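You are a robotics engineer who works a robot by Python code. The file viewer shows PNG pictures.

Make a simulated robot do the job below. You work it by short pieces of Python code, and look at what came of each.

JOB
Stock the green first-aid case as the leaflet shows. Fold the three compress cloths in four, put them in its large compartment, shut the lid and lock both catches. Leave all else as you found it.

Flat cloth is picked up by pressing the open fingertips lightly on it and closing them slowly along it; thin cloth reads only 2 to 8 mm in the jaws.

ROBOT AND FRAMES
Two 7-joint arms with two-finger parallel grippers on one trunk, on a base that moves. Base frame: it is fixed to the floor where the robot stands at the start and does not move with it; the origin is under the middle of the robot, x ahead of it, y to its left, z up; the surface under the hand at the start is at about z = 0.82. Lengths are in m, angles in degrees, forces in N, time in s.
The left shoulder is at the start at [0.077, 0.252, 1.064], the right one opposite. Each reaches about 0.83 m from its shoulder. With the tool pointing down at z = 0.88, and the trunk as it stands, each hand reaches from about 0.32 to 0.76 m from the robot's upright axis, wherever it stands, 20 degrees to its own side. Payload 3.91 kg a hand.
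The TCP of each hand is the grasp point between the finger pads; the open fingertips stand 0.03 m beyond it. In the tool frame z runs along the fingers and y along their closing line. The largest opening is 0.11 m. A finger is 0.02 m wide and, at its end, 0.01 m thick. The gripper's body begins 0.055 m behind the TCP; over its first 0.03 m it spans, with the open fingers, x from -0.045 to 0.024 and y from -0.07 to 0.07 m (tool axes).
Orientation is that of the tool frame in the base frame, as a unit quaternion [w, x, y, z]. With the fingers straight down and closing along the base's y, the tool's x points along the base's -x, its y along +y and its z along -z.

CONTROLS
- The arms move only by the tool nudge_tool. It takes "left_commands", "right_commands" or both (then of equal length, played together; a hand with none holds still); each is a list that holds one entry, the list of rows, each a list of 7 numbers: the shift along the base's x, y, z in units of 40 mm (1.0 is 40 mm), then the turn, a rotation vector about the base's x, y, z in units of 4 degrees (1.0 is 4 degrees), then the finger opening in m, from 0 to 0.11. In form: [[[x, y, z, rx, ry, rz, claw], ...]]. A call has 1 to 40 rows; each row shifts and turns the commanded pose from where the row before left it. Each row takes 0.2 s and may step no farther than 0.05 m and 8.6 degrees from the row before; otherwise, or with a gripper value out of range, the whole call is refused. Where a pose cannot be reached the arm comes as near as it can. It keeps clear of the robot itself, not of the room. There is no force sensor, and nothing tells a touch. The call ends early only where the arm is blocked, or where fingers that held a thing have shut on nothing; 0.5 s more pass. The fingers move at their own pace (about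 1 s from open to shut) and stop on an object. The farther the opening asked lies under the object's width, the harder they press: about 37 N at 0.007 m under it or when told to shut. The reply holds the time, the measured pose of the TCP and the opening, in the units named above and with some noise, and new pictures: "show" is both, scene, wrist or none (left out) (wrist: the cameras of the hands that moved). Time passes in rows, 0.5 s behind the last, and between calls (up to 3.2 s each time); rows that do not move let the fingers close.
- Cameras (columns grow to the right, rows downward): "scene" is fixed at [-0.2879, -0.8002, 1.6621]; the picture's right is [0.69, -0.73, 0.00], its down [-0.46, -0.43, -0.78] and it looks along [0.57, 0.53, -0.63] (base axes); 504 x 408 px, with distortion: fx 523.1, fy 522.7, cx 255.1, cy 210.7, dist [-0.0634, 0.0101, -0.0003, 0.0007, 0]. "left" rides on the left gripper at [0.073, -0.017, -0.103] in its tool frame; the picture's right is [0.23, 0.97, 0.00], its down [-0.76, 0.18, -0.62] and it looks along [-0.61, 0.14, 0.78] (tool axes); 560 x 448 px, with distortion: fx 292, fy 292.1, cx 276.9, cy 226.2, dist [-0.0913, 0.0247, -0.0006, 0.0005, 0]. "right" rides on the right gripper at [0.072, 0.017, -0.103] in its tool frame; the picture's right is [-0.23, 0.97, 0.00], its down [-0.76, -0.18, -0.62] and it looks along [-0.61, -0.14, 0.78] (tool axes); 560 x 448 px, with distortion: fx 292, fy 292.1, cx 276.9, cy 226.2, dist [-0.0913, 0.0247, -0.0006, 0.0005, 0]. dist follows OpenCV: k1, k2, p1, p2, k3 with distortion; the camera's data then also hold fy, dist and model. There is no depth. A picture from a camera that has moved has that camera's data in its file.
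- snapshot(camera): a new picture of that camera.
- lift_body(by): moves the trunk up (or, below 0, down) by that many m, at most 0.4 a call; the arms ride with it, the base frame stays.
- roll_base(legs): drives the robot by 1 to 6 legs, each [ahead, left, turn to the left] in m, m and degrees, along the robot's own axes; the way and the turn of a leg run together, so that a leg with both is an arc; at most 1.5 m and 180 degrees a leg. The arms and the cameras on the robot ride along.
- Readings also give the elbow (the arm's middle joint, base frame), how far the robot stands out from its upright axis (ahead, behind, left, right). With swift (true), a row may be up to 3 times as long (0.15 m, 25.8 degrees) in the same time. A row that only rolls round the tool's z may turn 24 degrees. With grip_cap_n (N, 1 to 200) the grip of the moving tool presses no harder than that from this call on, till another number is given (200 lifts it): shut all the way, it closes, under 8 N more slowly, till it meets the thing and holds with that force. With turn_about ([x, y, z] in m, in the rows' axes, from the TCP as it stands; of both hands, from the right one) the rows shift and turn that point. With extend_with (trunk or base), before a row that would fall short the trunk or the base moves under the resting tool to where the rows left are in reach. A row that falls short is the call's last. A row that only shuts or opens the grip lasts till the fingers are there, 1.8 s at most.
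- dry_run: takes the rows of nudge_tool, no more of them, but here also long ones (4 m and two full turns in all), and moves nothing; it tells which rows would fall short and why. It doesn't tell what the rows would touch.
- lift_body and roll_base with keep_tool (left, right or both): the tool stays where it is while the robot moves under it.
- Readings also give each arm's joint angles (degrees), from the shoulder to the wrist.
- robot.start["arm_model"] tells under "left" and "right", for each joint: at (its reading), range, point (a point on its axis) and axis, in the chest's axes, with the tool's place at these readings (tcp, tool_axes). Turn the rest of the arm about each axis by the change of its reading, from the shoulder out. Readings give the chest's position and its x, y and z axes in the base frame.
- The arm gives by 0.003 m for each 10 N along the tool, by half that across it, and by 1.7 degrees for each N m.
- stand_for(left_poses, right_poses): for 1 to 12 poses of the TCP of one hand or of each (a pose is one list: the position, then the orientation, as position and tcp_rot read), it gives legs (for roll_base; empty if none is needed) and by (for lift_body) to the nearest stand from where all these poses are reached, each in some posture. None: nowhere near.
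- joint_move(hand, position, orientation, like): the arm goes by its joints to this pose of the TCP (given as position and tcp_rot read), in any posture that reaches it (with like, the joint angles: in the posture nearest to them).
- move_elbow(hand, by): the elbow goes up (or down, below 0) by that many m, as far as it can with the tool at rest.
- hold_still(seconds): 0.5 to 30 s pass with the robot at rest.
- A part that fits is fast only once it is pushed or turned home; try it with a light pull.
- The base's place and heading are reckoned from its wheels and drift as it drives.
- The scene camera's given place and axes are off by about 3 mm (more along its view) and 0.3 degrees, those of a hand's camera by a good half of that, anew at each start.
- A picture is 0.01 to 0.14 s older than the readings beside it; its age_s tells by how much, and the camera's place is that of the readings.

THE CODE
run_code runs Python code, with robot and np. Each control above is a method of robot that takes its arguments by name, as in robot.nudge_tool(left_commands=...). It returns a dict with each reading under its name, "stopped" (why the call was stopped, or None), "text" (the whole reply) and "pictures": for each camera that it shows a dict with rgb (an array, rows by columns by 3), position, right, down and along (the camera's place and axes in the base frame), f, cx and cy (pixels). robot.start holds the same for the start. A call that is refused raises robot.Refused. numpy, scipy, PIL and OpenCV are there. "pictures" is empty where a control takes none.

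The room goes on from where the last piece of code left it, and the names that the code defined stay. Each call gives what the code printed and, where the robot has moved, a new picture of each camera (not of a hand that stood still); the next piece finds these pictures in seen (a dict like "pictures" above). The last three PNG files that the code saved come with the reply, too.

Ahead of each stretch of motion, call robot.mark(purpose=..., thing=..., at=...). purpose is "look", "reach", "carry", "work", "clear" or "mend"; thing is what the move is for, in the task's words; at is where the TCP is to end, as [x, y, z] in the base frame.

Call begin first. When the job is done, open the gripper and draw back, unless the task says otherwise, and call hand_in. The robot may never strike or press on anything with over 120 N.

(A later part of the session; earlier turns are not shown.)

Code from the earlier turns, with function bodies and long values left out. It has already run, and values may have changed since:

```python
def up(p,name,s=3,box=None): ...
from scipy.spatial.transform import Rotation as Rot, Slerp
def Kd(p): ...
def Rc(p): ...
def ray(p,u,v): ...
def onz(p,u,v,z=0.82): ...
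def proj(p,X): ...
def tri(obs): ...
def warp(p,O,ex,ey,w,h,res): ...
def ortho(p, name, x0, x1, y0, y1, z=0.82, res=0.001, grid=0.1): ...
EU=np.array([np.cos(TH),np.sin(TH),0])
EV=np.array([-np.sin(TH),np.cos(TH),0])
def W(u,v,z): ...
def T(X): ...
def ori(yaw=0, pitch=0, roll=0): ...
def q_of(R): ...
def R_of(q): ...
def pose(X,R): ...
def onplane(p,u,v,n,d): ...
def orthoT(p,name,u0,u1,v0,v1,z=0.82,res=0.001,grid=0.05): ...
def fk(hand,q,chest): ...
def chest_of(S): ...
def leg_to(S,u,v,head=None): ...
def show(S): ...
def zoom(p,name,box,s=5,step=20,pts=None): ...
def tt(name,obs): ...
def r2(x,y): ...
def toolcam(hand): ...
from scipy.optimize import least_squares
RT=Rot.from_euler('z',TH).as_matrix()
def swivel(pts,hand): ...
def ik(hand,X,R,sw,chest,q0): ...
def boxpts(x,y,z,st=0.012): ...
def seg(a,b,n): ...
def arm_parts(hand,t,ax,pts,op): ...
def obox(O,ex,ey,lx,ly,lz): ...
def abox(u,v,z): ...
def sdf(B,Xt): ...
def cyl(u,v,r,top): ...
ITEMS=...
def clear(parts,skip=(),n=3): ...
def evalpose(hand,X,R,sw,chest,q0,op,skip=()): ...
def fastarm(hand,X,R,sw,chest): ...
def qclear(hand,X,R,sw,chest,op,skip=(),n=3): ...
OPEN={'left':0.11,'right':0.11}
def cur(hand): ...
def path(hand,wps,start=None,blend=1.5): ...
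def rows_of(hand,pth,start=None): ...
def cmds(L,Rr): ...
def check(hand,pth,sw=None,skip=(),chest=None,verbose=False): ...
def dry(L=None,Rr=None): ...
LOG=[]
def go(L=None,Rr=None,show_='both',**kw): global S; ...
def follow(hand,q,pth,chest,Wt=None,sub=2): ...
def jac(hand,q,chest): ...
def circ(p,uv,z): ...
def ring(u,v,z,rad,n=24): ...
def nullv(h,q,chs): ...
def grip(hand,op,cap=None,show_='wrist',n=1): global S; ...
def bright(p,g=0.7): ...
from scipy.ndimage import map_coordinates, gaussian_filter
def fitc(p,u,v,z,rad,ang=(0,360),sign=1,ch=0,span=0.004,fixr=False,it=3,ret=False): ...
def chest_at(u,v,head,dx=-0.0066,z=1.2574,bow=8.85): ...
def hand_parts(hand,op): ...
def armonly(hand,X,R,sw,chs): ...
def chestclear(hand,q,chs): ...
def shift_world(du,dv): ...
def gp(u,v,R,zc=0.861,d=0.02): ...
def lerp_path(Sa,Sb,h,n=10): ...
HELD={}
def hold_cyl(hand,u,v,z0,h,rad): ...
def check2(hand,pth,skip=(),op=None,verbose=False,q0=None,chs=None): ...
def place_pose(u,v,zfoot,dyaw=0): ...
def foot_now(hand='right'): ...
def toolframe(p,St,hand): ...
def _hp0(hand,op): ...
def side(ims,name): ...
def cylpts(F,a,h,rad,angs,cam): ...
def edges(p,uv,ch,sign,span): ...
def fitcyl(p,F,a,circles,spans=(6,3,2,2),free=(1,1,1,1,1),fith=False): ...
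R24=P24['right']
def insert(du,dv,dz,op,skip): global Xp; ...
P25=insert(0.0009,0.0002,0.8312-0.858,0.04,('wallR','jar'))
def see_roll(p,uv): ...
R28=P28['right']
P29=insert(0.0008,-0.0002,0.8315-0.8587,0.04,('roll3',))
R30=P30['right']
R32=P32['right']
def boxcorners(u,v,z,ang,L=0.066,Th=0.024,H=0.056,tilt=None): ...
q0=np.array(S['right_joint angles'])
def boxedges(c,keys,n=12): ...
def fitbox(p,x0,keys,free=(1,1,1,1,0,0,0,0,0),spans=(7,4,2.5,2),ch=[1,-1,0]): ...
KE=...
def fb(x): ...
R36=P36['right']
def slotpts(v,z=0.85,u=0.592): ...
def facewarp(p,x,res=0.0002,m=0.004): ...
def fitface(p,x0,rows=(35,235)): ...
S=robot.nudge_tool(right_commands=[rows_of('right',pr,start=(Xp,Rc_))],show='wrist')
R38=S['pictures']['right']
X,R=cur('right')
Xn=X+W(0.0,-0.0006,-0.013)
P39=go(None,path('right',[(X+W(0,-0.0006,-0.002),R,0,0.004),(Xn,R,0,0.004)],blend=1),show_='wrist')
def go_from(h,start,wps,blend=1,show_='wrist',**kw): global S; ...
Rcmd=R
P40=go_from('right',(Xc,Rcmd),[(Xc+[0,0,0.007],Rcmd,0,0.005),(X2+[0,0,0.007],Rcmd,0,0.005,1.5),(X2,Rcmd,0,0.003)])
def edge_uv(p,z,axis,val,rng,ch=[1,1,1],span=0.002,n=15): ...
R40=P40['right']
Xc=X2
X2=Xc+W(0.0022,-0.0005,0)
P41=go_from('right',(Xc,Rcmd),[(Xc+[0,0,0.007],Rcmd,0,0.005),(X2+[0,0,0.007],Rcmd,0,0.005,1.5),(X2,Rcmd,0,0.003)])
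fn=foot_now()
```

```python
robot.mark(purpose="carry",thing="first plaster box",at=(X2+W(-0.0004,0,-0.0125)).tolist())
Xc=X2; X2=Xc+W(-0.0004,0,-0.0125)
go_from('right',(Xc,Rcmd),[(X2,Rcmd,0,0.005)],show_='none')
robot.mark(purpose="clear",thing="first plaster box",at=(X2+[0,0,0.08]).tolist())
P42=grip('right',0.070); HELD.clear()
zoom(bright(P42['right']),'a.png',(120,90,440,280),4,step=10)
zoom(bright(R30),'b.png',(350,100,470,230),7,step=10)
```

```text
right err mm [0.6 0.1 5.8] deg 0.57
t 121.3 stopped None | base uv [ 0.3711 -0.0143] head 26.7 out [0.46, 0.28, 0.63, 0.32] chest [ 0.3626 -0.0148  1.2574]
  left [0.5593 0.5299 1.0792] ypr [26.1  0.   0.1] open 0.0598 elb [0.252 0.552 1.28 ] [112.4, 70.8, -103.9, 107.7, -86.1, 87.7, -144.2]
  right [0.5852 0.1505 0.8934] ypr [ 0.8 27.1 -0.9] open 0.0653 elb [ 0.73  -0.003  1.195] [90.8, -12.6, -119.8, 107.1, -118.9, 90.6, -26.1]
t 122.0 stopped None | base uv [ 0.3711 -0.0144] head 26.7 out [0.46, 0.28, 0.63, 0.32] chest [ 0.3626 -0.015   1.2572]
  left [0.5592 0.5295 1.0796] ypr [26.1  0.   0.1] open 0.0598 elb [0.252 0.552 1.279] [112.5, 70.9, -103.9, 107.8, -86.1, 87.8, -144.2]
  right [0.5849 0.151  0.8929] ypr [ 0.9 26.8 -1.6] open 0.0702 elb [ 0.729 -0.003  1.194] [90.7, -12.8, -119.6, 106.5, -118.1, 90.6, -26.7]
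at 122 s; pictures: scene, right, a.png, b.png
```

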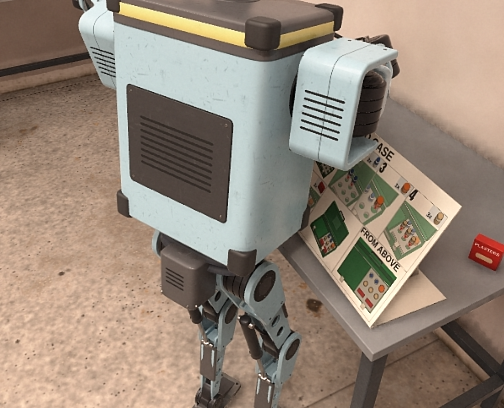

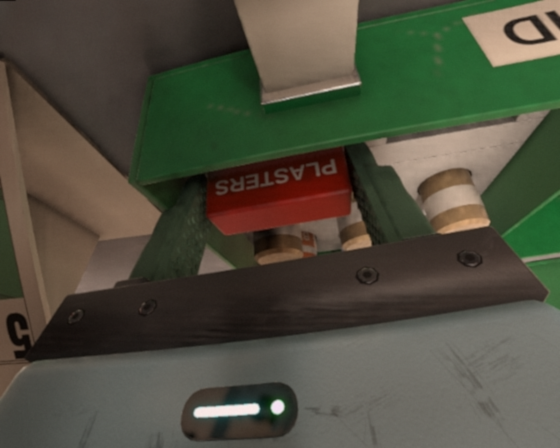

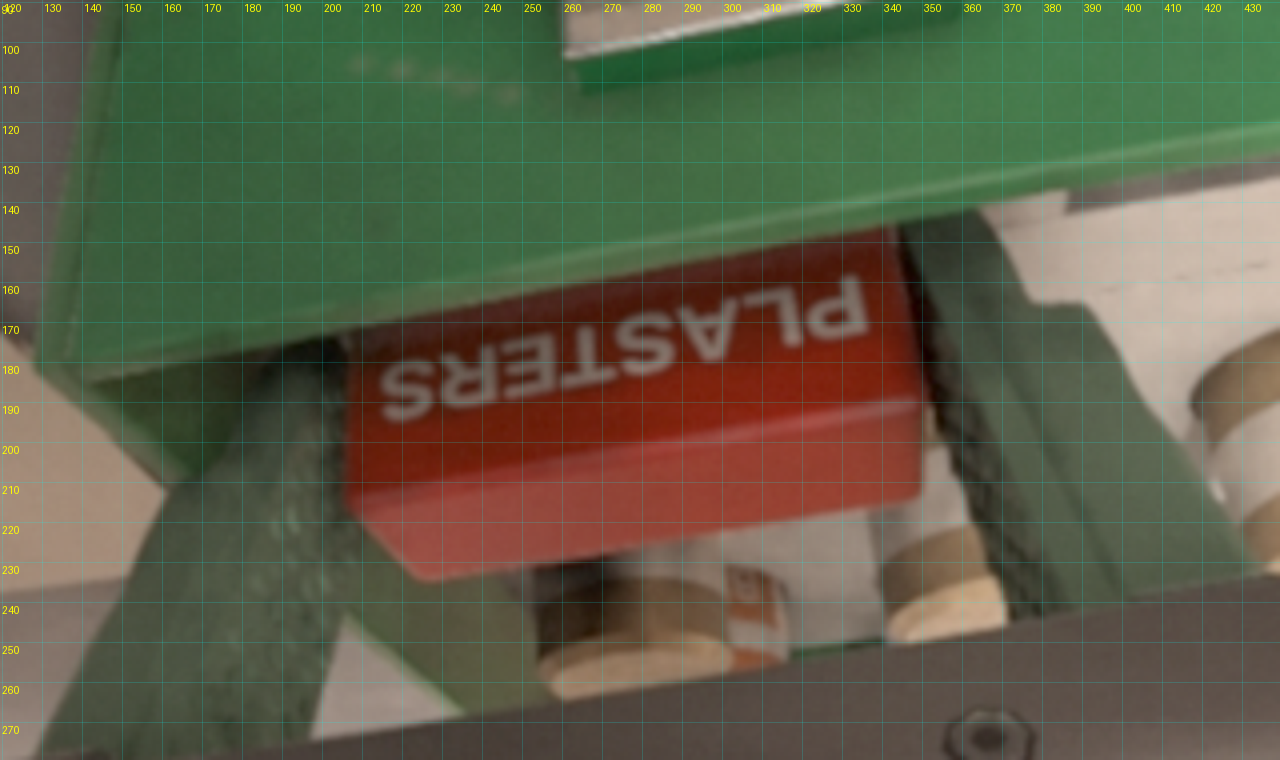

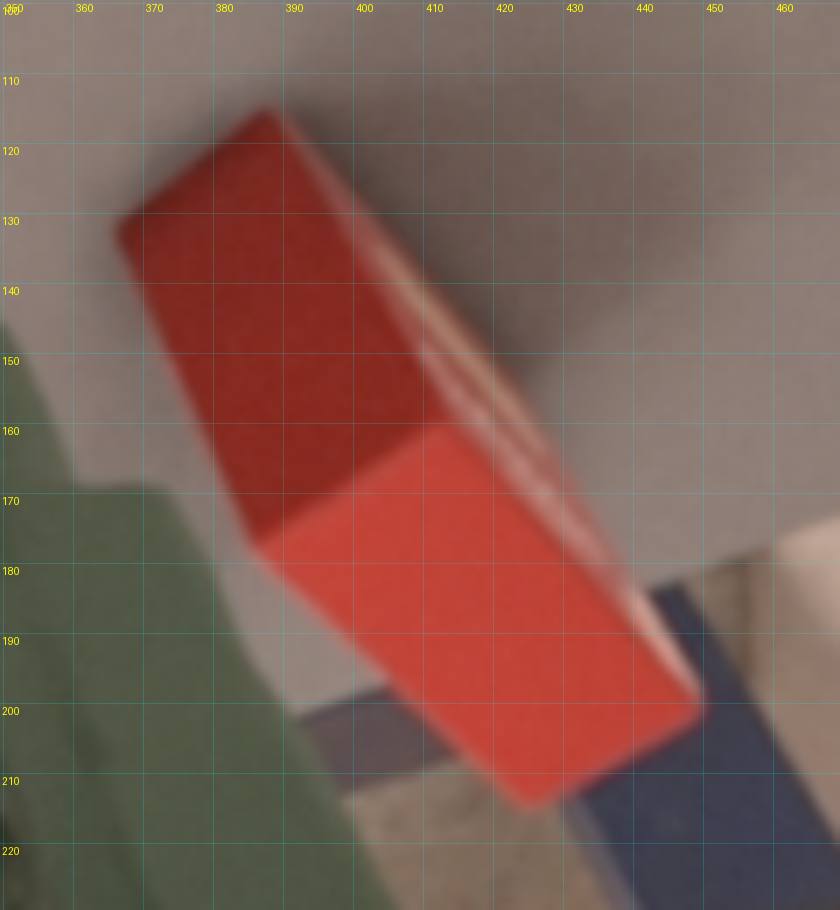

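```python
R42=P42['right']
o42={(1,-1,1):(205.5,216),(-1,-1,1):(349,189),(1,1,1):(225,235.5),(-1,1,1):(350,213)}
s=least_squares(lambda x:np.concatenate([proj(R42,boxcorners(x[0],x[1],x[2],x[3],0.065,0.024,0.06)[k])[0]-uv for k,uv in o42.items()]),[0.593,0.15,0.832,-90],x_scale=[.01,.01,.01,1]); print('box1 in slot',s.x,np.abs(s.fun).max())
o30={(-1,-1,0):(365.7,132),(-1,1,0):(388.5,113.8),(-1,-1,1):(385.3,178),(-1,1,1):(413.5,159.5),(1,-1,1):(425,215.5),(1,1,1):(451,200.5)}
s=least_squares(lambda x:np.concatenate([proj(R30,boxcorners(x[0],x[1],0.8228,x[2],x[3],x[4],x[5])[k])[0]-uv for k,uv in o30.items()]),[0.841,-0.35,-69,0.066,0.024,0.06],x_scale=[.01,.01,1,.01,.01,.01]); print('box2',s.x,np.abs(s.fun).max())
B2=s.x[:3]
ITEMS['box1']=abox((0.581,0.605),(0.1175,0.183),(0.8,0.889))
Rg=ori(B2[2]+90,8); G=gp(B2[0],B2[1],Rg,0.870)
pr=path('right',[(X2+[0,0,0.055],Rcmd,0.07,0.02),(W(0.63,0.145,1.07),ori(0,22),0.075),(W(0.745,0.05,1.12),ori(5,16),0.08),(W(0.82,-0.15,1.11),ori(12,10),0.088),(G+W(0.0,0.02,0.14),Rg,0.088),(G+W(0,0,0.07),Rg,0.088,0.03)],start=(X2,Rcmd))
q=check2('right',pr,skip=('box1','wallR','wallF','catchR'))
check2('right',path('right',[(G,Rg,0.088)],start=pr[-1][:2]),q0=q,op=0.088,skip=('box2','table'),verbose=True)
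R_=ori(0,8); print(evalpose('right',gp(0.593,0.2444,R_,0.879),R_,12,chest_of(S),q0,0.07,('table','div')))
```

```text
box1 in slot [  0.5943   0.1509   0.83   -87.9514] 0.5569559479579027
box2 [  0.8422  -0.3466 -70.0696   0.0653   0.0233   0.0603] 0.7165624248384574
right rows 25 end sw 11 limit margins [59. 10. 27.  9. 45. 18. 20.] min clear [((0.021, 'fing', 'leaf'), 8), ((0.029, 'fing', 'leaf'), 9), ((0.033, 'fore', 'leaf'), 0)]
0 [ 0.84  -0.348  0.951] sw 12 [  99.  103. -112.  122. -106.   64. -151.] (0.058, 'cam', 'leaf') None
1 [ 0.84  -0.348  0.925] sw 16 [  97.  101. -116.  120. -108.   59. -150.] (0.057, 'shell', 'leaf') None
2 [ 0.84  -0.348  0.899] sw 20 [  95.   99. -119.  118. -111.   55. -148.] (0.049, 'shell', 'leaf') None
3 [ 0.84  -0.348  0.89 ] sw 22 [  95.   98. -120.  117. -111.   53. -147.] (0.047, 'shell', 'leaf') None
right rows 4 end sw 22 limit margins [71. 44. 27. 22. 53. 51. 21.] min clear [((0.047, 'shell', 'leaf'), 3), ((0.049, 'shell', 'leaf'), 2), ((0.057, 'shell', 'leaf'), 1)]
(array([  91.7533,  -14.5971, -113.2924,   85.9582, -102.1389,   73.4203,  -48.2721]), np.float64(4.6237546486849323e-11), np.float64(7.340956068215292e-09), [(0.013, 'fing', 'box1'), (0.027, 'fing', 'wallF'), (0.031, 'fing', 'catchR')], np.float64(11.999999685630762))
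at 122 s; pictures: none, as the robot has not moved
```

```python
wps=[(X2+[0,0,0.055],Rcmd,0.07,0.02),(W(0.65,0.165,1.08),ori(0,22),0.075),(W(0.755,0.055,1.13),ori(5,16),0.08),(W(0.82,-0.15,1.11),ori(12,10),0.088),(G+W(0.0,0.02,0.14),Rg,0.088),(G+W(0,0,0.07),Rg,0.088,0.03)]
pr=path('right',wps,start=(X2,Rcmd)); check2('right',pr,skip=('box1','wallR','wallF','catchR'))
robot.mark(purpose="reach",thing="second plaster box",at=G.tolist())
P43=go_from('right',(X2,Rcmd),wps,blend=1.5); R43=P43['right']
BD=dict(L=0.0652,Th=0.0232,H=0.0605)
xb,pts=fitbox(R43,[B2[0],B2[1],0.823,B2[2]],KE,free=(1,1,0,1,0,0,1,1,1))
zoom(R43,'a.png',(180,20,380,220),5,step=10,pts=pts)
```

```text
right rows 25 end sw 11 limit margins [58. 11. 27. 10. 45. 19. 20.] min clear [((0.033, 'fore', 'leaf'), 0), ((0.039, 'fing', 'leaf'), 9), ((0.039, 'fing', 'roll2'), 1)]
right err mm [ 0.1 -0.5 -0.8] deg 0.24
t 127.5 stopped None | base uv [ 0.371  -0.0143] head 26.7 out [0.46, 0.28, 0.63, 0.65] chest [ 0.3631 -0.0144  1.257 ]
  left [0.5598 0.5299 1.0799] ypr [26.1  0.1  0.1] open 0.0598 elb [0.252 0.552 1.279] [112.6, 70.9, -103.8, 107.9, -86.1, 87.9, -144.2]
  right [ 0.8397 -0.3481  0.959 ] ypr [19.7  7.9  0.2] open 0.0884 elb [ 0.594 -0.549  1.244] [98.7, 103.8, -110.2, 122.3, -105.0, 65.7, -151.6]
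box [  0.8401  -0.3471   0.823  -69.9356   0.       0.       0.0651   0.023    0.0606] res 0.18
at 127 s; pictures: scene, right, a.png
```

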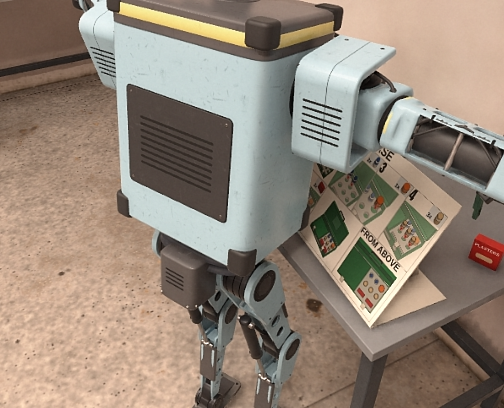

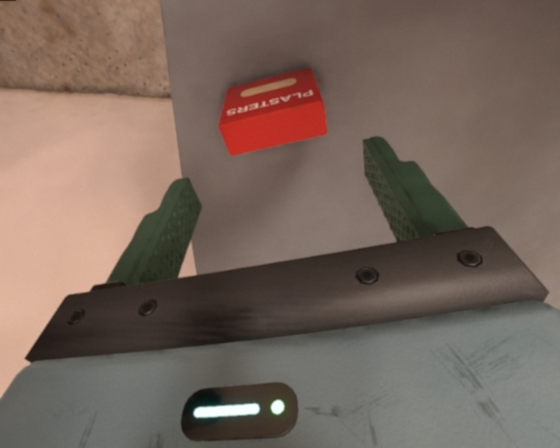

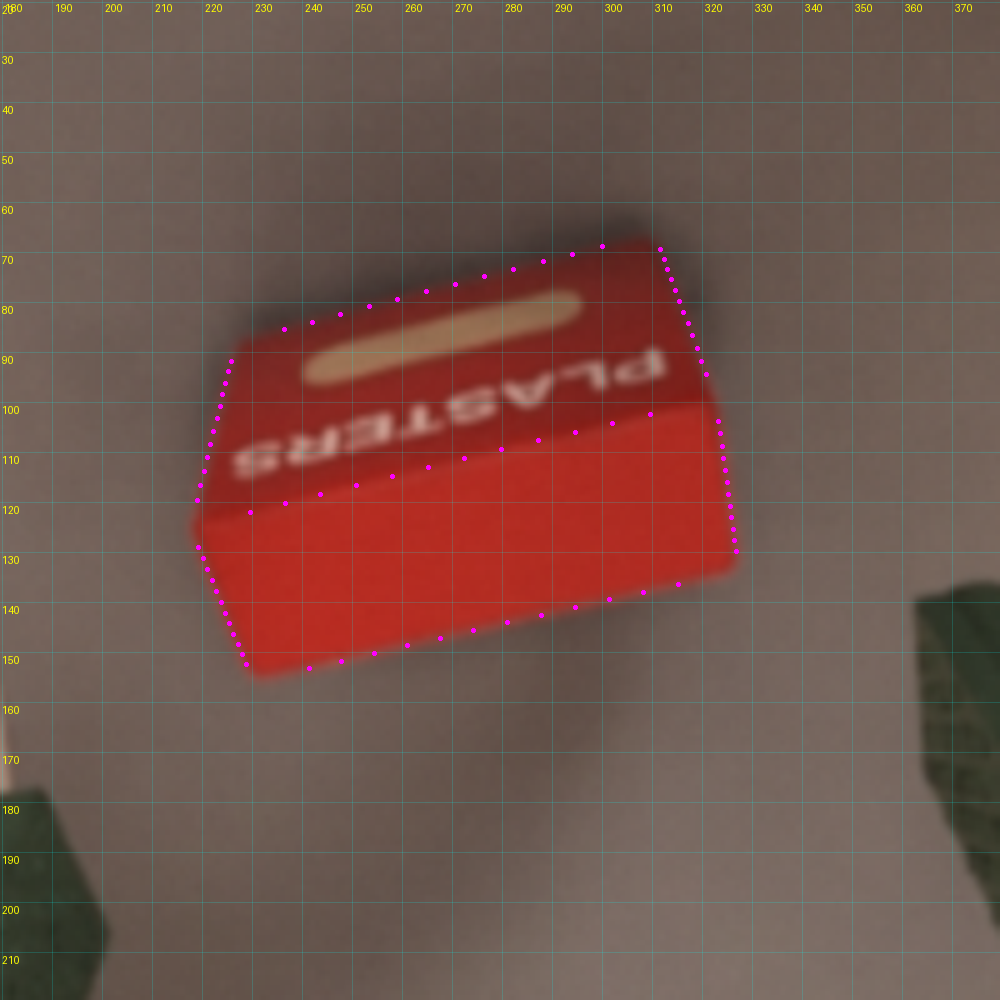

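```python
Rg=ori(20.1,8); G=gp(0.8403,-0.3471,Rg,0.872)
go(None,path('right',[(G+W(0,0,0.03),Rg,0.088,0.03),(G,Rg,0.088,0.02)]),show_='none'); P44=grip('right',0.0,25); R44=P44['right']; Xg,RGRASP=cur('right')
KH=[KE[0],KE[3],KE[6],KE[4],KE[5]]
for z in(0.821,0.823,0.825): xb,pts=fitbox(R44,[0.8403,-0.3471,z,-69.9],KH+KE[1:3],free=(1,1,0,1,0,0,1,1,1),spans=(3,2,2))
for z in(0.821,0.823,0.825): fitbox(R43,[0.8403,-0.3471,z,-69.9],KE,free=(1,1,0,1,0,0,1,1,1),spans=(3,2,2))
zoom(R44,'a.png',(170,60,390,270),5,step=10,pts=pts)
```

```text
right err mm [ 0.6 -0.2  0.4] deg 0.36 sw 21.7
t 129.0 stopped None | base uv [ 0.371  -0.0143] head 26.7 out [0.46, 0.28, 0.63, 0.65] chest [ 0.363  -0.0146  1.257 ]
  left [0.5597 0.5298 1.0799] ypr [26.1  0.1  0.1] open 0.0598 elb [0.252 0.552 1.279] [112.6, 70.9, -103.8, 107.9, -86.1, 87.8, -144.2]
  right [ 0.8383 -0.3482  0.8922] ypr [20.1  8.   0.4] open 0.0884 elb [ 0.623 -0.539  1.242] [92.3, 98.0, -117.4, 117.0, -110.8, 52.7, -147.7]
t 130.2 stopped None | base uv [ 0.371  -0.0143] head 26.7 out [0.46, 0.28, 0.63, 0.65] chest [ 0.363  -0.0146  1.257 ]
  left [0.5597 0.5298 1.0798] ypr [26.1  0.1  0.1] open 0.0598 elb [0.252 0.552 1.279] [112.6, 70.9, -103.8, 107.9, -86.1, 87.8, -144.2]
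  right [ 0.8379 -0.3479  0.892 ] ypr [20.1  8.3 -0.1] open 0.0649 elb [ 0.624 -0.539  1.243] [92.1, 98.0, -117.5, 117.4, -111.7, 52.6, -147.0]
box [  0.8419  -0.3468   0.821  -69.9675   0.       0.       0.0657   0.0232   0.061 ] res 0.08
box [  0.8408  -0.347    0.823  -69.9751   0.       0.       0.0649   0.023    0.0603] res 0.04
box [  0.8396  -0.3471   0.825  -69.992    0.       0.       0.0641   0.0227   0.0595] res 0.02
box [  0.8409  -0.347    0.821  -69.9412   0.       0.       0.0657   0.0233   0.0609] res 0.19
box [  0.84    -0.3471   0.823  -69.9521   0.       0.       0.0651   0.0229   0.0607] res 0.18
box [  0.8393  -0.3473   0.825  -69.9427   0.       0.       0.0645   0.0227   0.0602] res 0.17
at 130 s; pictures: scene, right, a.png
```

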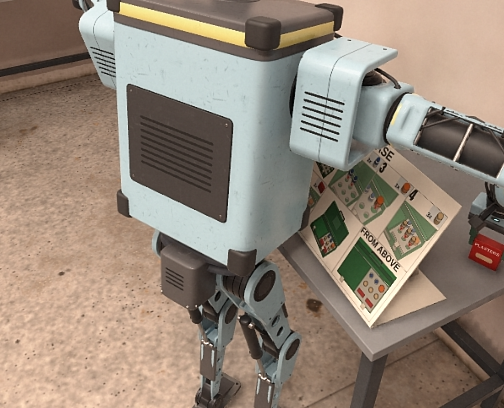

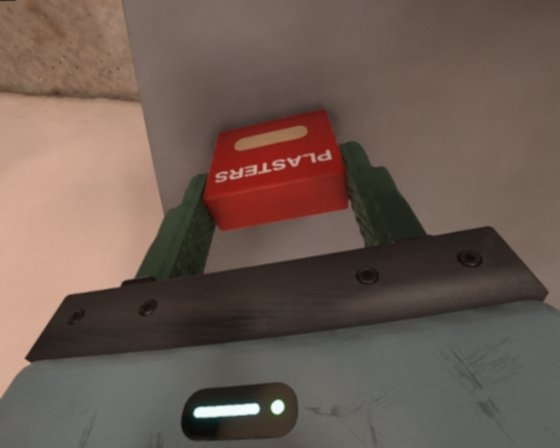

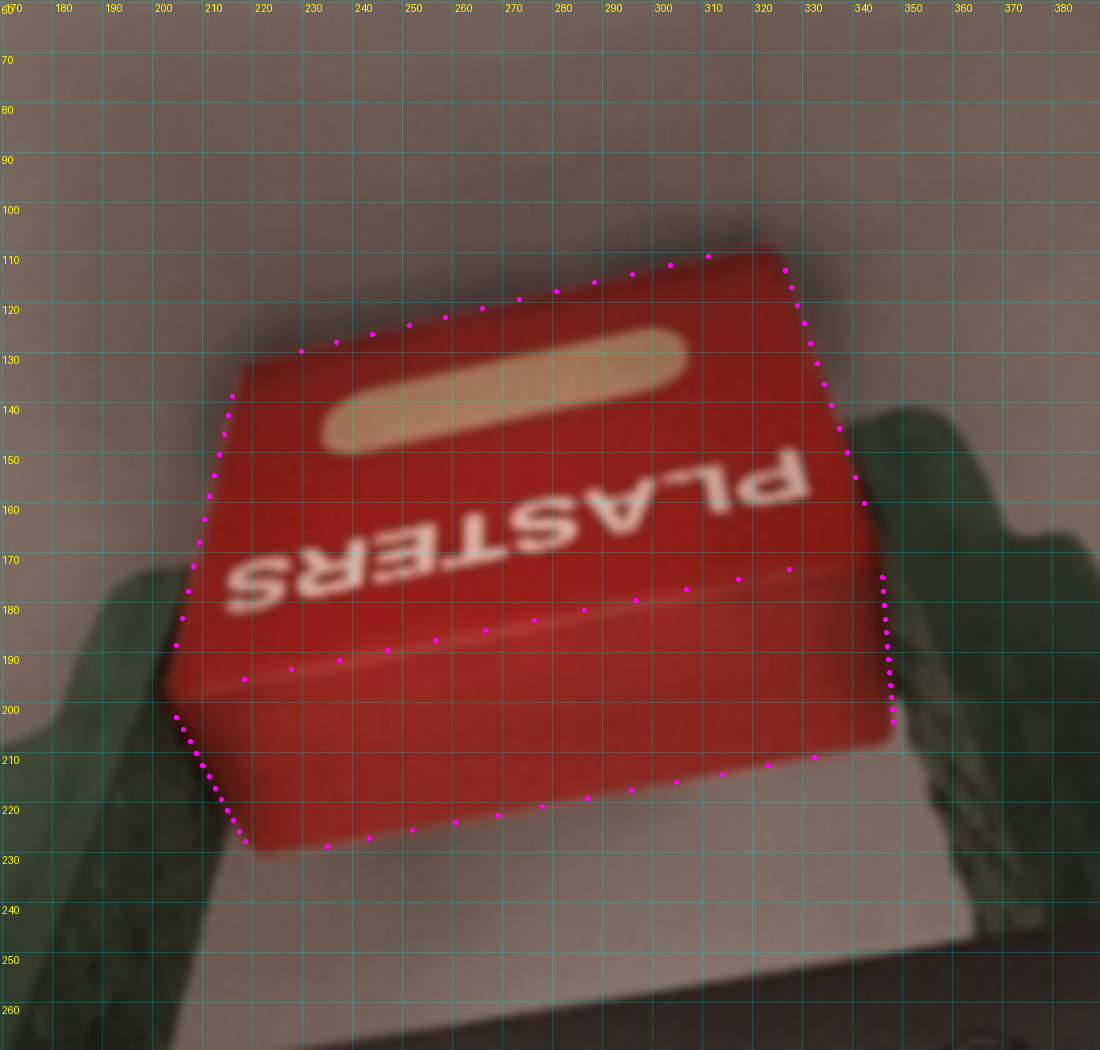

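```python
BD=dict(L=0.0653,Th=0.0231,H=0.0606); F0=W(0.8413,-0.3469,0.822); ANG=-69.97
FOOT=RGRASP.inv().apply(F0-Xg); del ITEMS['box2']
HELD['right']=RGRASP.inv().apply(np.array(list(boxcorners(*T(F0),ANG,**BD).values()))-Xg)
Xp,Rp=place_pose(0.5932,0.2444,0.857,-90-ANG)
pr=path('right',[(Xg+W(0,0,0.05),Rg,0,0.025),(W(0.835,-0.27,1.04),ori(18,8),0),(W(0.81,-0.08,1.12),ori(12,8),0),(W(0.745,0.06,1.145),ori(6,8),0),(W(0.63,0.21,1.08),ori(0,8),0),(Xp+[0,0,0.06],Rp,0,0.035),(Xp,Rp,0,0.02)])
q=check2('right',pr,op=0.066,skip=('div','box1','wallF'))
check2('right',path('right',[(Xp-[0,0,0.026],Rp,0)],start=(Xp,Rp)),op=0.071,q0=q,verbose=True); dry(None,pr)
```

```text
right rows 27 end sw 9 limit margins [58. 10. 31. 10. 53. 23. 23.] min clear [((0.037, 'fing', 'catchR'), 26), ((0.039, 'fing', 'catchR'), 25), ((0.039, 'held', 'catchR'), 24)]
0 [0.59  0.245 0.92 ] sw 9 [  92.  -14. -110.   88. -102.   77.  -48.] (0.011, 'fing', 'div') (0.019, 'held', 'div')
1 [0.59  0.245 0.908] sw 9 [  91.  -14. -111.   87. -103.   76.  -48.] (0.005, 'fing', 'div') (0.019, 'held', 'div')
2 [0.59  0.245 0.901] sw 9 [  90.  -14. -112.   86. -104.   76.  -48.] (0.005, 'fing', 'div') (0.019, 'held', 'div')
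right rows 3 end sw 9 limit margins [ 78.   9.  35.  56.  60.  38. 124.] min clear [((0.005, 'fing', 'div'), 1), ((0.005, 'fing', 'div'), 2), ((0.011, 'fing', 'div'), 0)]
every row is in reach
at 130 s; pictures: scene
```

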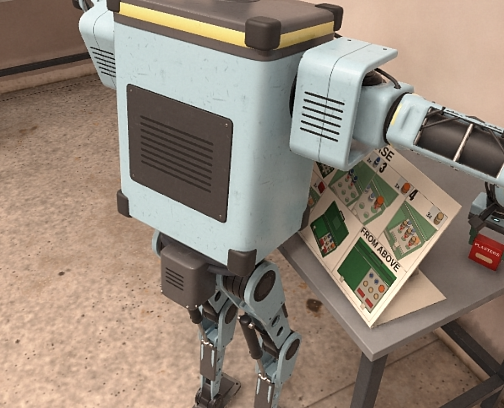

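```python
robot.mark(purpose="carry",thing="second plaster box",at=(Xp-[0,0,0.026]).tolist())
P45=go(None,pr,show_='wrist'); R45=P45['right']; fn=foot_now(); print(fn)
xb,pts=fitbox(R45,[fn[0],fn[1],fn[2],-90],[KE[0],KE[3],KE[1],KE[2],KE[4],KE[5]],free=(1,1,0,1,0,0,0,0,0),spans=(2,2,2),ch=[1,-1,0])
for z in(0.8495,0.851,0.8525): print(z,'front',edge_uv(R45,z,'u',0.5795,(0.216,0.272),span=0.0015))
zoom(bright(R45),'a.png',(170,70,390,250),6,step=10,pts=pts)
orthoT(bright(R45),'b.png',0.55,0.63,0.10,0.31,0.851,0.00014,0.01)
```

```text
right err mm [ 0.  -0.1 -0.3] deg 0.28 sw 10.6
t 135.9 stopped None | base uv [ 0.371  -0.0143] head 26.7 out [0.46, 0.28, 0.63, 0.32] chest [ 0.363  -0.0146  1.2571]
  left [0.5598 0.5298 1.0798] ypr [26.1  0.1  0.1] open 0.0598 elb [0.252 0.552 1.279] [112.6, 70.9, -103.9, 107.9, -86.1, 87.8, -144.2]
  right [0.5897 0.2445 0.9267] ypr [0. 8. 0.] open 0.0649 elb [0.728 0.003 1.216] [93.7, -13.6, -109.8, 88.5, -101.0, 76.6, -48.0]
[0.5929 0.2444 0.8567]
box [  0.5909   0.2447   0.8567 -84.4428   0.       0.       0.0653   0.0231   0.0606] res 0.8
0.8495 front (np.float64(0.5797), -0.1, 0.05)
0.851 front (np.float64(0.5795), 1.71, 0.57)
0.8525 front (np.float64(0.5788), 1.8, 0.6)
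at 136 s; pictures: scene, right, a.png, b.png
```

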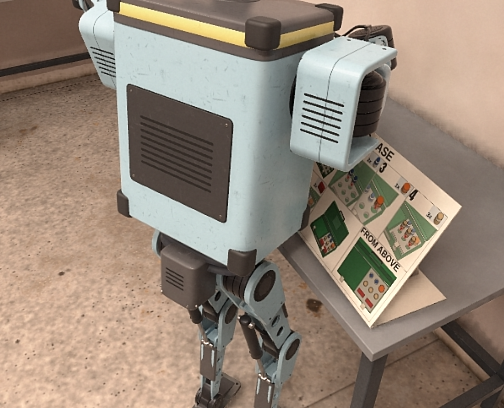

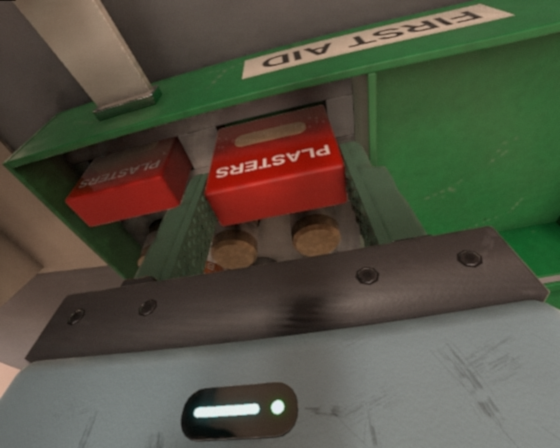

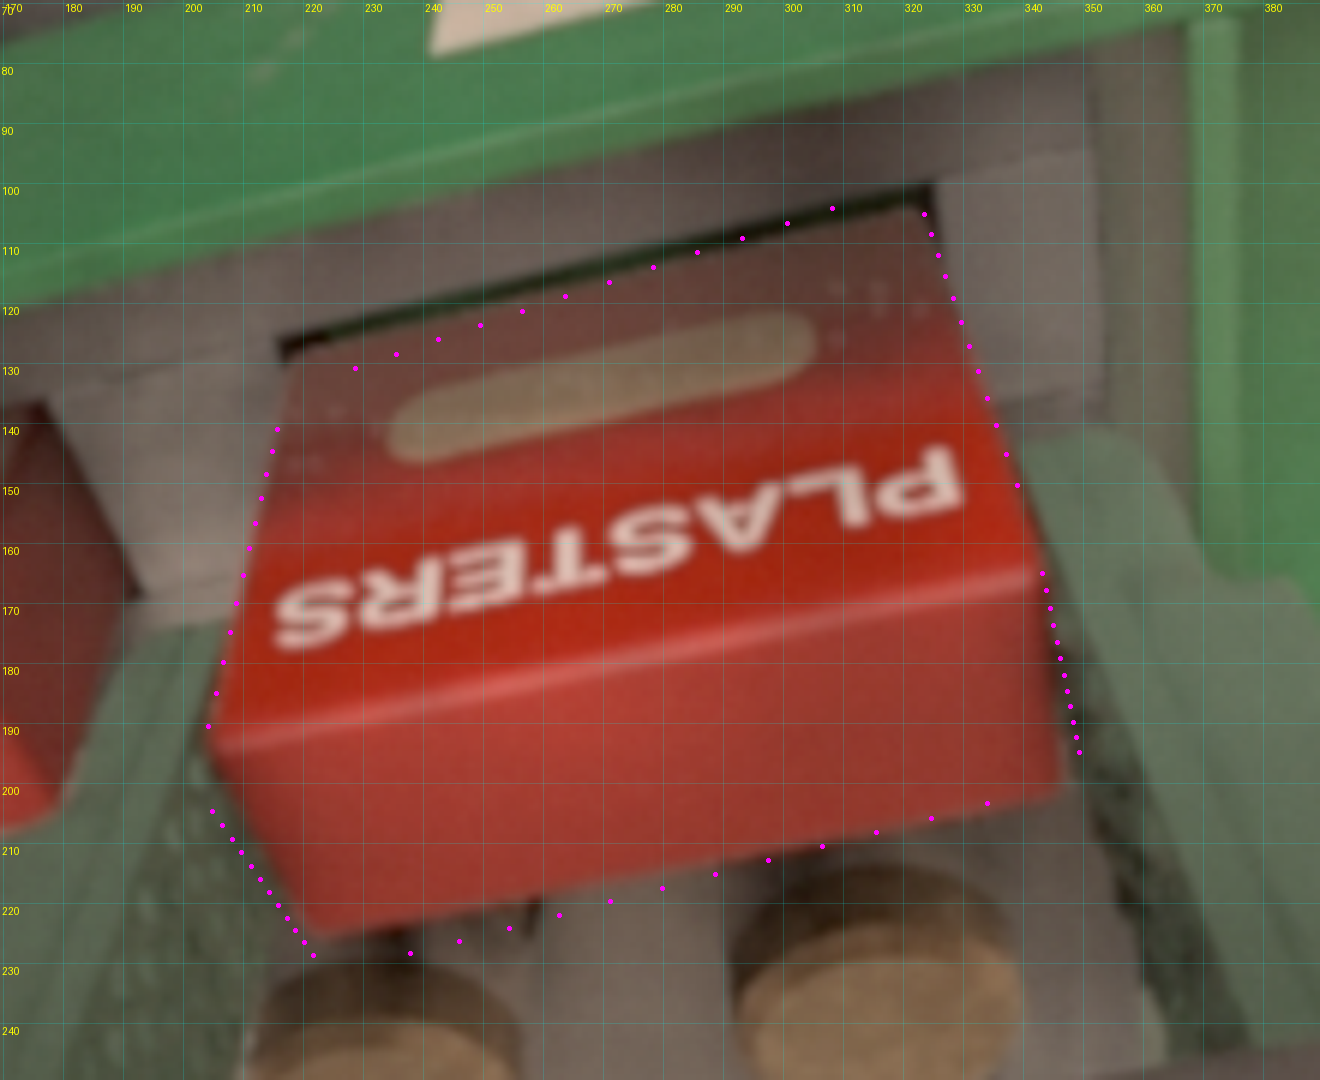

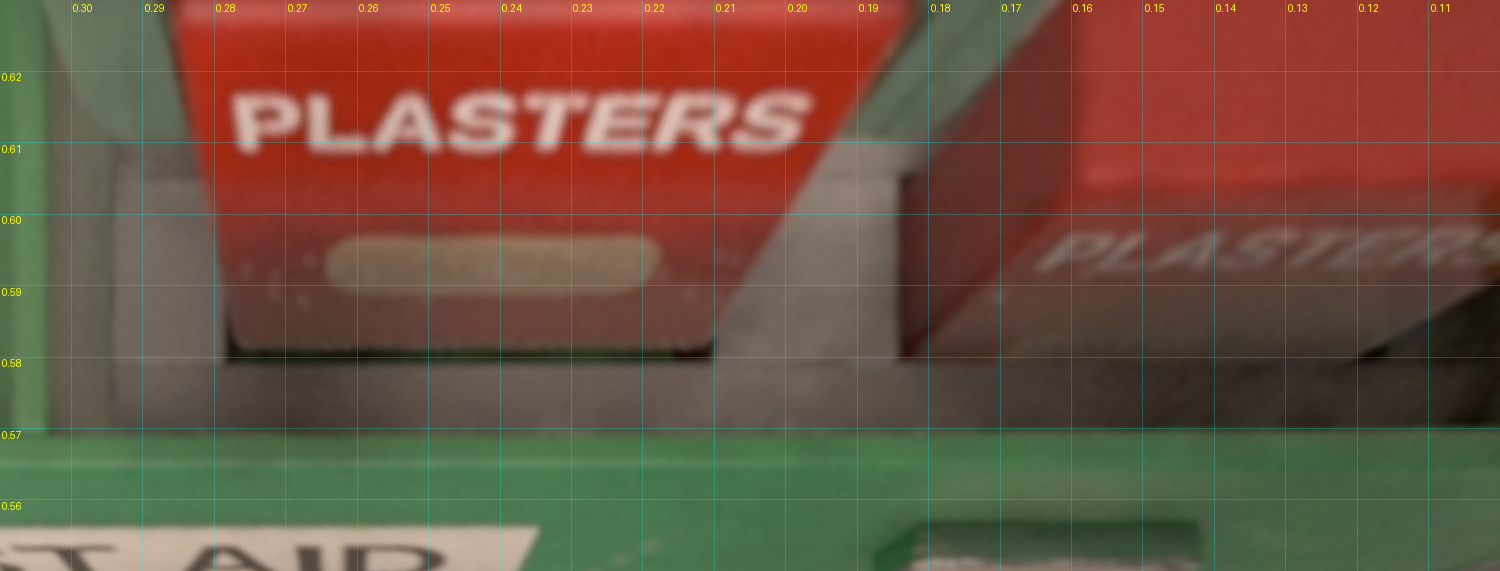

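```python
o45={(1,-1,0):(217.5,129.8),(-1,-1,0):(322.5,103.3),(1,-1,1):(203.3,194.5),(-1,-1,1):(343.3,165),(1,1,1):(222,226),(-1,1,1):(347,202)}
s=least_squares(lambda x:np.concatenate([proj(R45,boxcorners(x[0],x[1],x[2],x[3],tilt=x[4:6],**BD)[k])[0]-uv for k,uv in o45.items()]),[0.593,0.244,0.855,-90,0,0],x_scale=[.01,.01,.01,1,1,1]); print(s.x,np.abs(s.fun).max())
Xc,Rcmd=cur('right'); X2=Xc+W(0.0007,0.0002,-0.008)
P46=go_from('right',(Xc,Rcmd),[(X2+[0,0,0.008],Rcmd,0,0.005,1),(X2,Rcmd,0,0.003)])
orthoT(bright(P46['right']),'b.png',0.55,0.63,0.10,0.31,0.851,0.00014,0.01)
```

```text
[  0.5921   0.2442   0.8529 -89.4026  -1.2268  -0.0347] 0.5022231874126248
right err mm [0.4 0.2 0. ] deg 0.0
t 137.1 stopped None | base uv [ 0.371  -0.0143] head 26.7 out [0.46, 0.28, 0.63, 0.32] chest [ 0.363  -0.0145  1.2571]
  left [0.5597 0.5298 1.0797] ypr [26.1  0.   0.1] open 0.0598 elb [0.252 0.552 1.279] [112.6, 70.9, -103.9, 107.9, -86.1, 87.8, -144.2]
  right [0.5909 0.2449 0.9187] ypr [0. 8. 0.] open 0.0649 elb [0.727 0.004 1.211] [93.0, -13.7, -110.6, 87.7, -101.5, 75.9, -48.3]
at 137 s; pictures: scene, right, b.png
```

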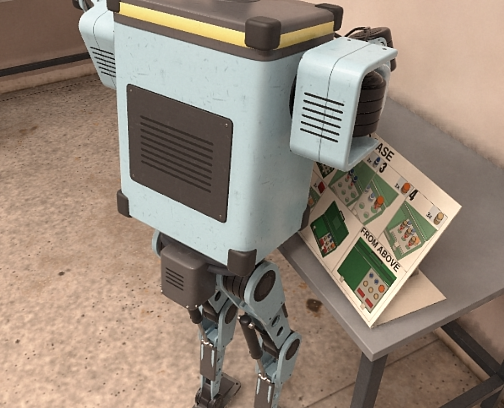

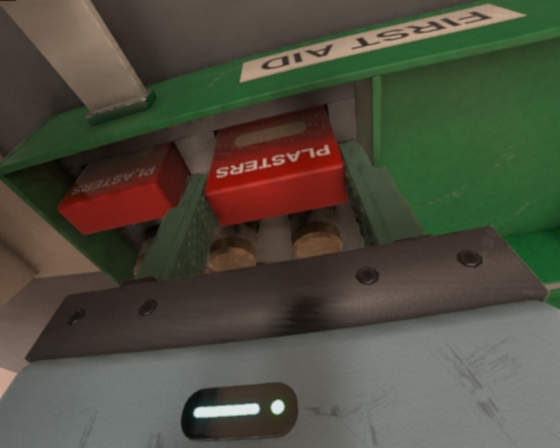

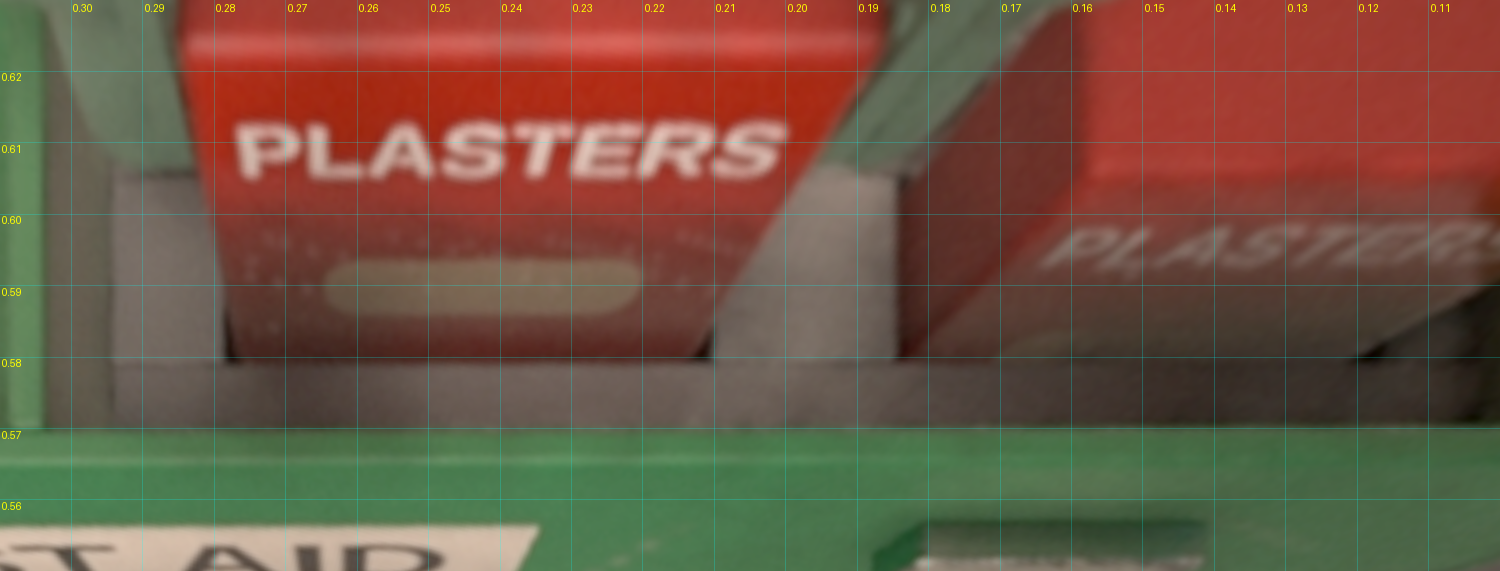

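```python
Xc=X2; X2=Xc+W(0,0,-0.013)
go_from('right',(Xc,Rcmd),[(X2,Rcmd,0,0.006)],show_='none')
robot.mark(purpose="clear",thing="second plaster box",at=W(0.60,0.22,1.13).tolist())
grip('right',0.071,show_='none'); HELD.clear()
ITEMS['box2']=abox((0.581,0.605),(0.211,0.277),(0.8,0.889))
P47=go_from('right',(X2,Rcmd),[(X2+[0,0,0.05],Rcmd,0.071,0.02),(W(0.60,0.22,1.13),ori(0,3),0.11)],blend=1.5)
up(bright(P47['right']),'a.png',4,(130,0,430,260))
```

```text
right err mm [ 0.2 -0.2 -0.2] deg 0.11
t 138.2 stopped None | base uv [ 0.371  -0.0143] head 26.7 out [0.46, 0.28, 0.63, 0.32] chest [ 0.363  -0.0145  1.2571]
  left [0.5597 0.5299 1.0798] ypr [26.1  0.1  0.1] open 0.0598 elb [0.252 0.552 1.279] [112.6, 70.9, -103.9, 107.9, -86.1, 87.8, -144.2]
  right [0.5906 0.2444 0.9055] ypr [-0.1  8.   0. ] open 0.0649 elb [0.724 0.004 1.203] [91.6, -14.0, -111.8, 86.7, -102.6, 74.9, -48.3]
t 138.8 stopped None | base uv [ 0.371  -0.0143] head 26.7 out [0.46, 0.28, 0.63, 0.32] chest [ 0.363  -0.0146  1.2571]
  left [0.5597 0.5298 1.0798] ypr [26.1  0.1  0.1] open 0.0598 elb [0.252 0.552 1.279] [112.6, 70.9, -103.9, 107.9, -86.1, 87.8, -144.2]
  right [0.5905 0.2444 0.9055] ypr [-0.1  8.   0. ] open 0.0711 elb [0.724 0.004 1.203] [91.6, -14.0, -111.8, 86.7, -102.6, 74.9, -48.3]
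right err mm [ 0.3 -1.2  0.2] deg 0.33
t 141.0 stopped None | base uv [ 0.371  -0.0143] head 26.7 out [0.46, 0.28, 0.63, 0.31] chest [ 0.363  -0.0146  1.2571]
  left [0.5597 0.5298 1.0796] ypr [26.1  0.   0.1] open 0.0598 elb [0.252 0.552 1.279] [112.5, 70.9, -103.9, 107.9, -86.1, 87.8, -144.2]
  right [0.6003 0.2188 1.1302] ypr [0.3 3.1 0. ] open 0.11 elb [ 0.759 -0.04   1.319] [110.2, -3.9, -88.6, 98.1, -81.2, 90.9, -51.6]
at 141 s; pictures: scene, right, a.png
```

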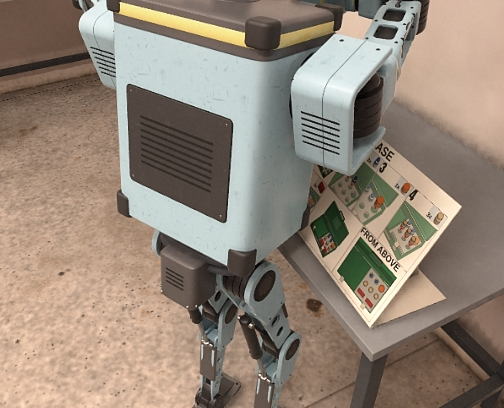

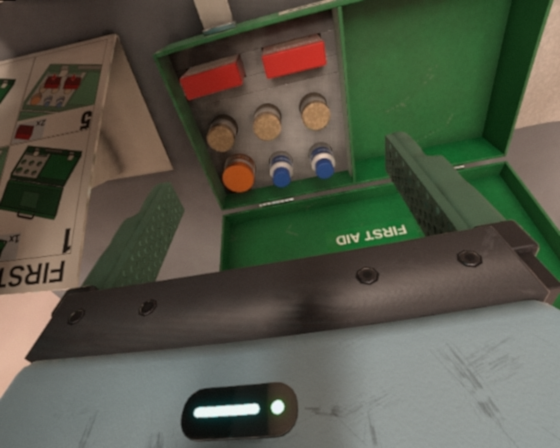

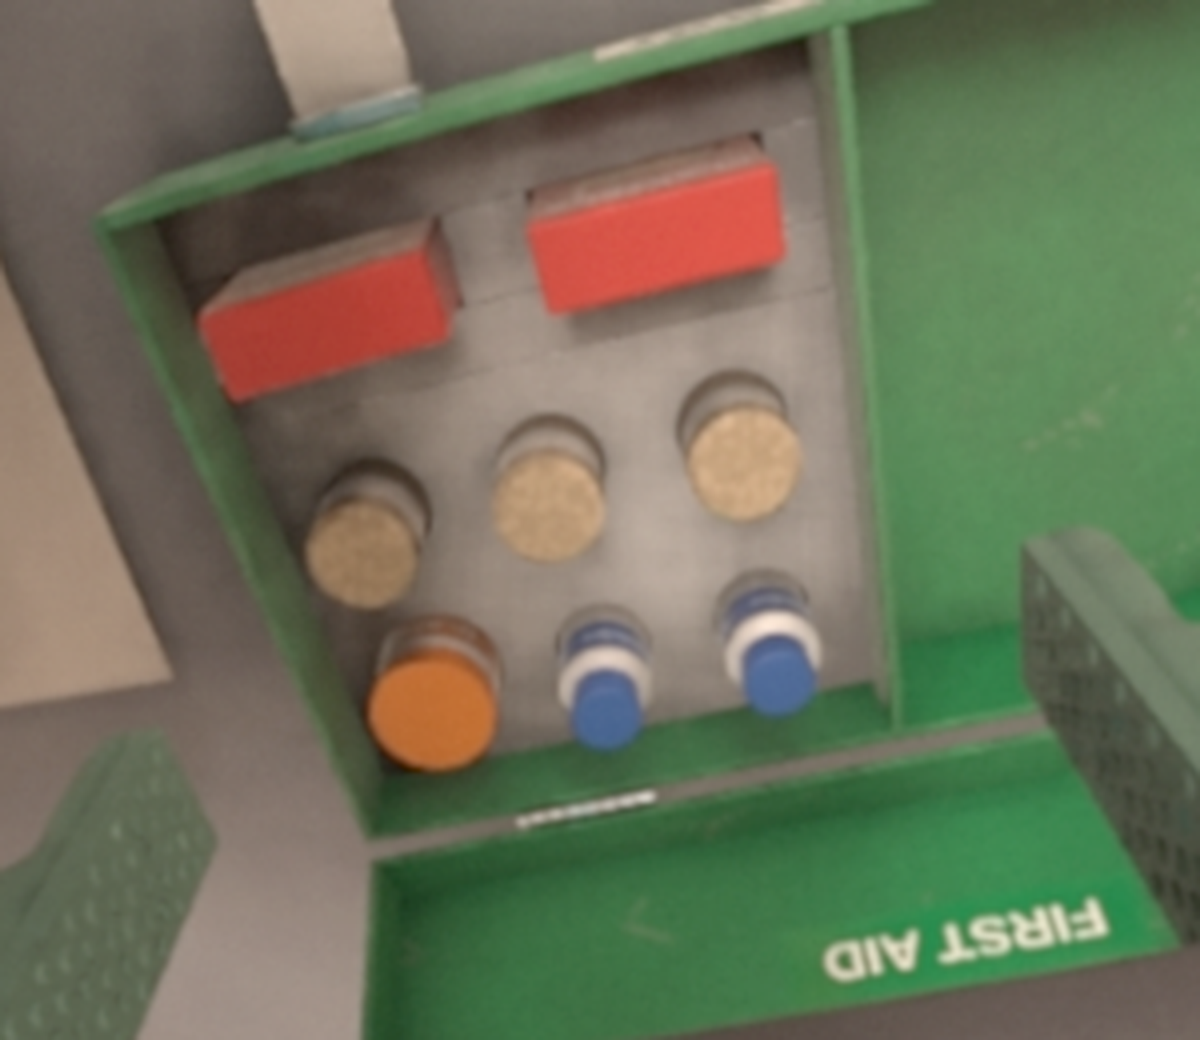

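```python
def lean(yaw,du=0,dv=0):
    """hand body leaning by du, dv degrees toward +u, +v"""
    return Rot.from_rotvec(np.radians(du)*EV-np.radians(dv)*EU)*ori(yaw)
print(T(lean(-90,-40,0).as_matrix()[:,2]),T(lean(-90,0,20).as_matrix()[:,2]))
qL=np.array(S['left_joint angles']); qR=np.array(S['right_joint angles'])
for st in[(0.16,0.67,0),(0.2,0.67,0)]:
    chs=chest_at(*st); print(st)
    for h,q0,poses in(('right',qR,[((0.745,0.578,0.85),lean(-90)),((0.62,0.578,0.95),lean(-90,-20)),((0.50,0.578,0.86),lean(-90,-40)),((0.55,0.57,0.85),lean(0)),((0.55,0.82,0.86),lean(0,0,35)),((0.66,0.40,1.0),lean(0))]),
                      ('left',qL,[((0.745,0.815,0.85),lean(90)),((0.62,0.815,0.95),lean(90,-20)),((0.50,0.815,0.86),lean(90,-40)),((0.55,0.83,0.85),lean(0)),((0.55,0.58,0.86),lean(0,0,-35))])):
        for X,R in poses:
            q,ep,er,c,s_=evalpose(h,W(*X),R,12,chs,q0,0.05,('table',)); print(' ',h,X,q.round(0),round(ep,3),round(er,1),round(s_),chestclear(h,q,chs),c[0])
```

```text
[ 0.6428  0.     -0.766 ] [-0.     -0.342  -0.9397]
(0.16, 0.67, 0)
  right (0.745, 0.578, 0.85) [  83.    0. -107.   33.  -84.   68.  -56.] 0.0 0.0 12 0.087 (0.025, 'body', 'lid')
  right (0.62, 0.578, 0.95) [  97.   26. -110.  106. -119.   69.   -1.] 0.0 0.0 12 0.143 (0.066, 'fing', 'wallL')
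  right (0.5, 0.578, 0.86) [  84.   20. -128.  123. -164.   86.   36.] 0.0 0.0 12 0.086 (0.06, 'fing', 'wallF')
  right (0.55, 0.57, 0.85) [  87.   25. -114.  100. -106.   64.  -99.] 0.0 0.0 12 0.14 (0.022, 'fing', 'wallF')
  right (0.55, 0.82, 0.86) [  68.  -23.  -91.   50. -129.  104. -106.] 0.041 10.9 -23 0.034 (0.181, 'elbow', 'catchL')
  right (0.66, 0.4, 1.0) [ 103.   44. -107.   91.  -88.   76. -134.] 0.0 0.0 12 0.179 (0.111, 'fing', 'div')
  left (0.745, 0.815, 0.85) [  84.    9. -106.   41.  -87.   67.  -56.] 0.0 0.0 12 0.106 (0.204, 'cam', 'lid')
  left (0.62, 0.815, 0.95) [  97.   35. -110.  110. -120.   68.   -5.] 0.0 0.0 12 0.161 (0.266, 'cam', 'wallL')
  left (0.5, 0.815, 0.86) [  97.   17. -146.  127. -164.   79.   52.] 0.001 0.5 35 0.086 (0.241, 'cam', 'wallL')
  left (0.55, 0.83, 0.85) [  86.   34. -112.  104. -109.   65. -105.] 0.0 0.0 12 0.16 (0.266, 'body', 'wallF')
  left (0.55, 0.58, 0.86) [  69.  -23.  -94.   46. -127.  107. -108.] 0.012 3.1 -19 0.035 (0.004, 'body', 'wallL')
(0.2, 0.67, 0)
  right (0.745, 0.578, 0.85) [  85.   10. -108.   55.  -90.   66.  -42.] 0.0 0.0 12 0.107 (0.025, 'body', 'lid')
  right (0.62, 0.578, 0.95) [  97.   27. -111.  114. -122.   72.    6.] 0.0 0.0 12 0.145 (0.066, 'fing', 'wallL')
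  right (0.5, 0.578, 0.86) [  84.   16. -133.  127. -164.   92.   44.] 0.0 0.0 13 0.046 (0.06, 'fing', 'wallF')
  right (0.55, 0.57, 0.85) [  88.   26. -116.  108. -111.   65.  -91.] 0.0 0.0 12 0.143 (0.022, 'fing', 'wallF')
  right (0.55, 0.82, 0.86) [  65.  -23.  -91.   55. -129.  108. -101.] 0.035 9.2 -26 0.031 (0.166, 'elbow', 'catchL')
  right (0.66, 0.4, 1.0) [ 104.   49. -108.  101.  -89.   75. -128.] 0.0 0.0 12 0.189 (0.111, 'fing', 'div')
  left (0.745, 0.815, 0.85) [  85.   17. -107.   60.  -92.   66.  -44.] 0.0 0.0 12 0.124 (0.204, 'cam', 'lid')
  left (0.62, 0.815, 0.95) [  97.   37. -112.  118. -124.   70.    1.] 0.0 0.0 12 0.165 (0.266, 'cam', 'wallL')
  left (0.5, 0.815, 0.86) [  95.   14. -147.  132. -164.   86.   56.] 0.002 1.2 33 0.048 (0.238, 'cam', 'wallL')
  left (0.55, 0.83, 0.85) [  86.   36. -115.  112. -113.   65.  -97.] 0.0 0.0 12 0.164 (0.266, 'body', 'wallF')
  left (0.55, 0.58, 0.86) [  68.  -23.  -97.   51. -123.  110. -102.] 0.005 1.2 -18 0.034 (-0.002, 'body', 'wallL')
at 141 s; pictures: none, as the robot has not moved
```

```python
lg=leg_to(S,0.185,0.71); print(lg)
robot.mark(purpose="reach",thing="white compress cloth",at=W(0.745,0.578,0.85).tolist())
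S=robot.roll_base(legs=[lg]); show(S)
```

```text
[-0.013899269525469549, 0.7544927133439139, -26.700000000000003]
t 147.8 stopped None | base uv [0.1792 0.723 ] head 0.4 out [0.46, 0.28, 0.63, 0.31] chest [0.17   0.7228 1.2573]
  left [0.5855 1.1262 1.0795] ypr [-0.   0.1  0. ] open 0.0598 elb [0.318 1.28  1.279] [112.6, 70.9, -103.9, 107.9, -86.1, 87.8, -144.2]
  right [0.4863 0.8295 1.13  ] ypr [-25.7   3.1   0. ] open 0.11 elb [0.516 0.527 1.319] [110.2, -4.1, -88.6, 97.9, -81.2, 90.9, -51.7]
at 148 s; pictures: scene, right, left
```

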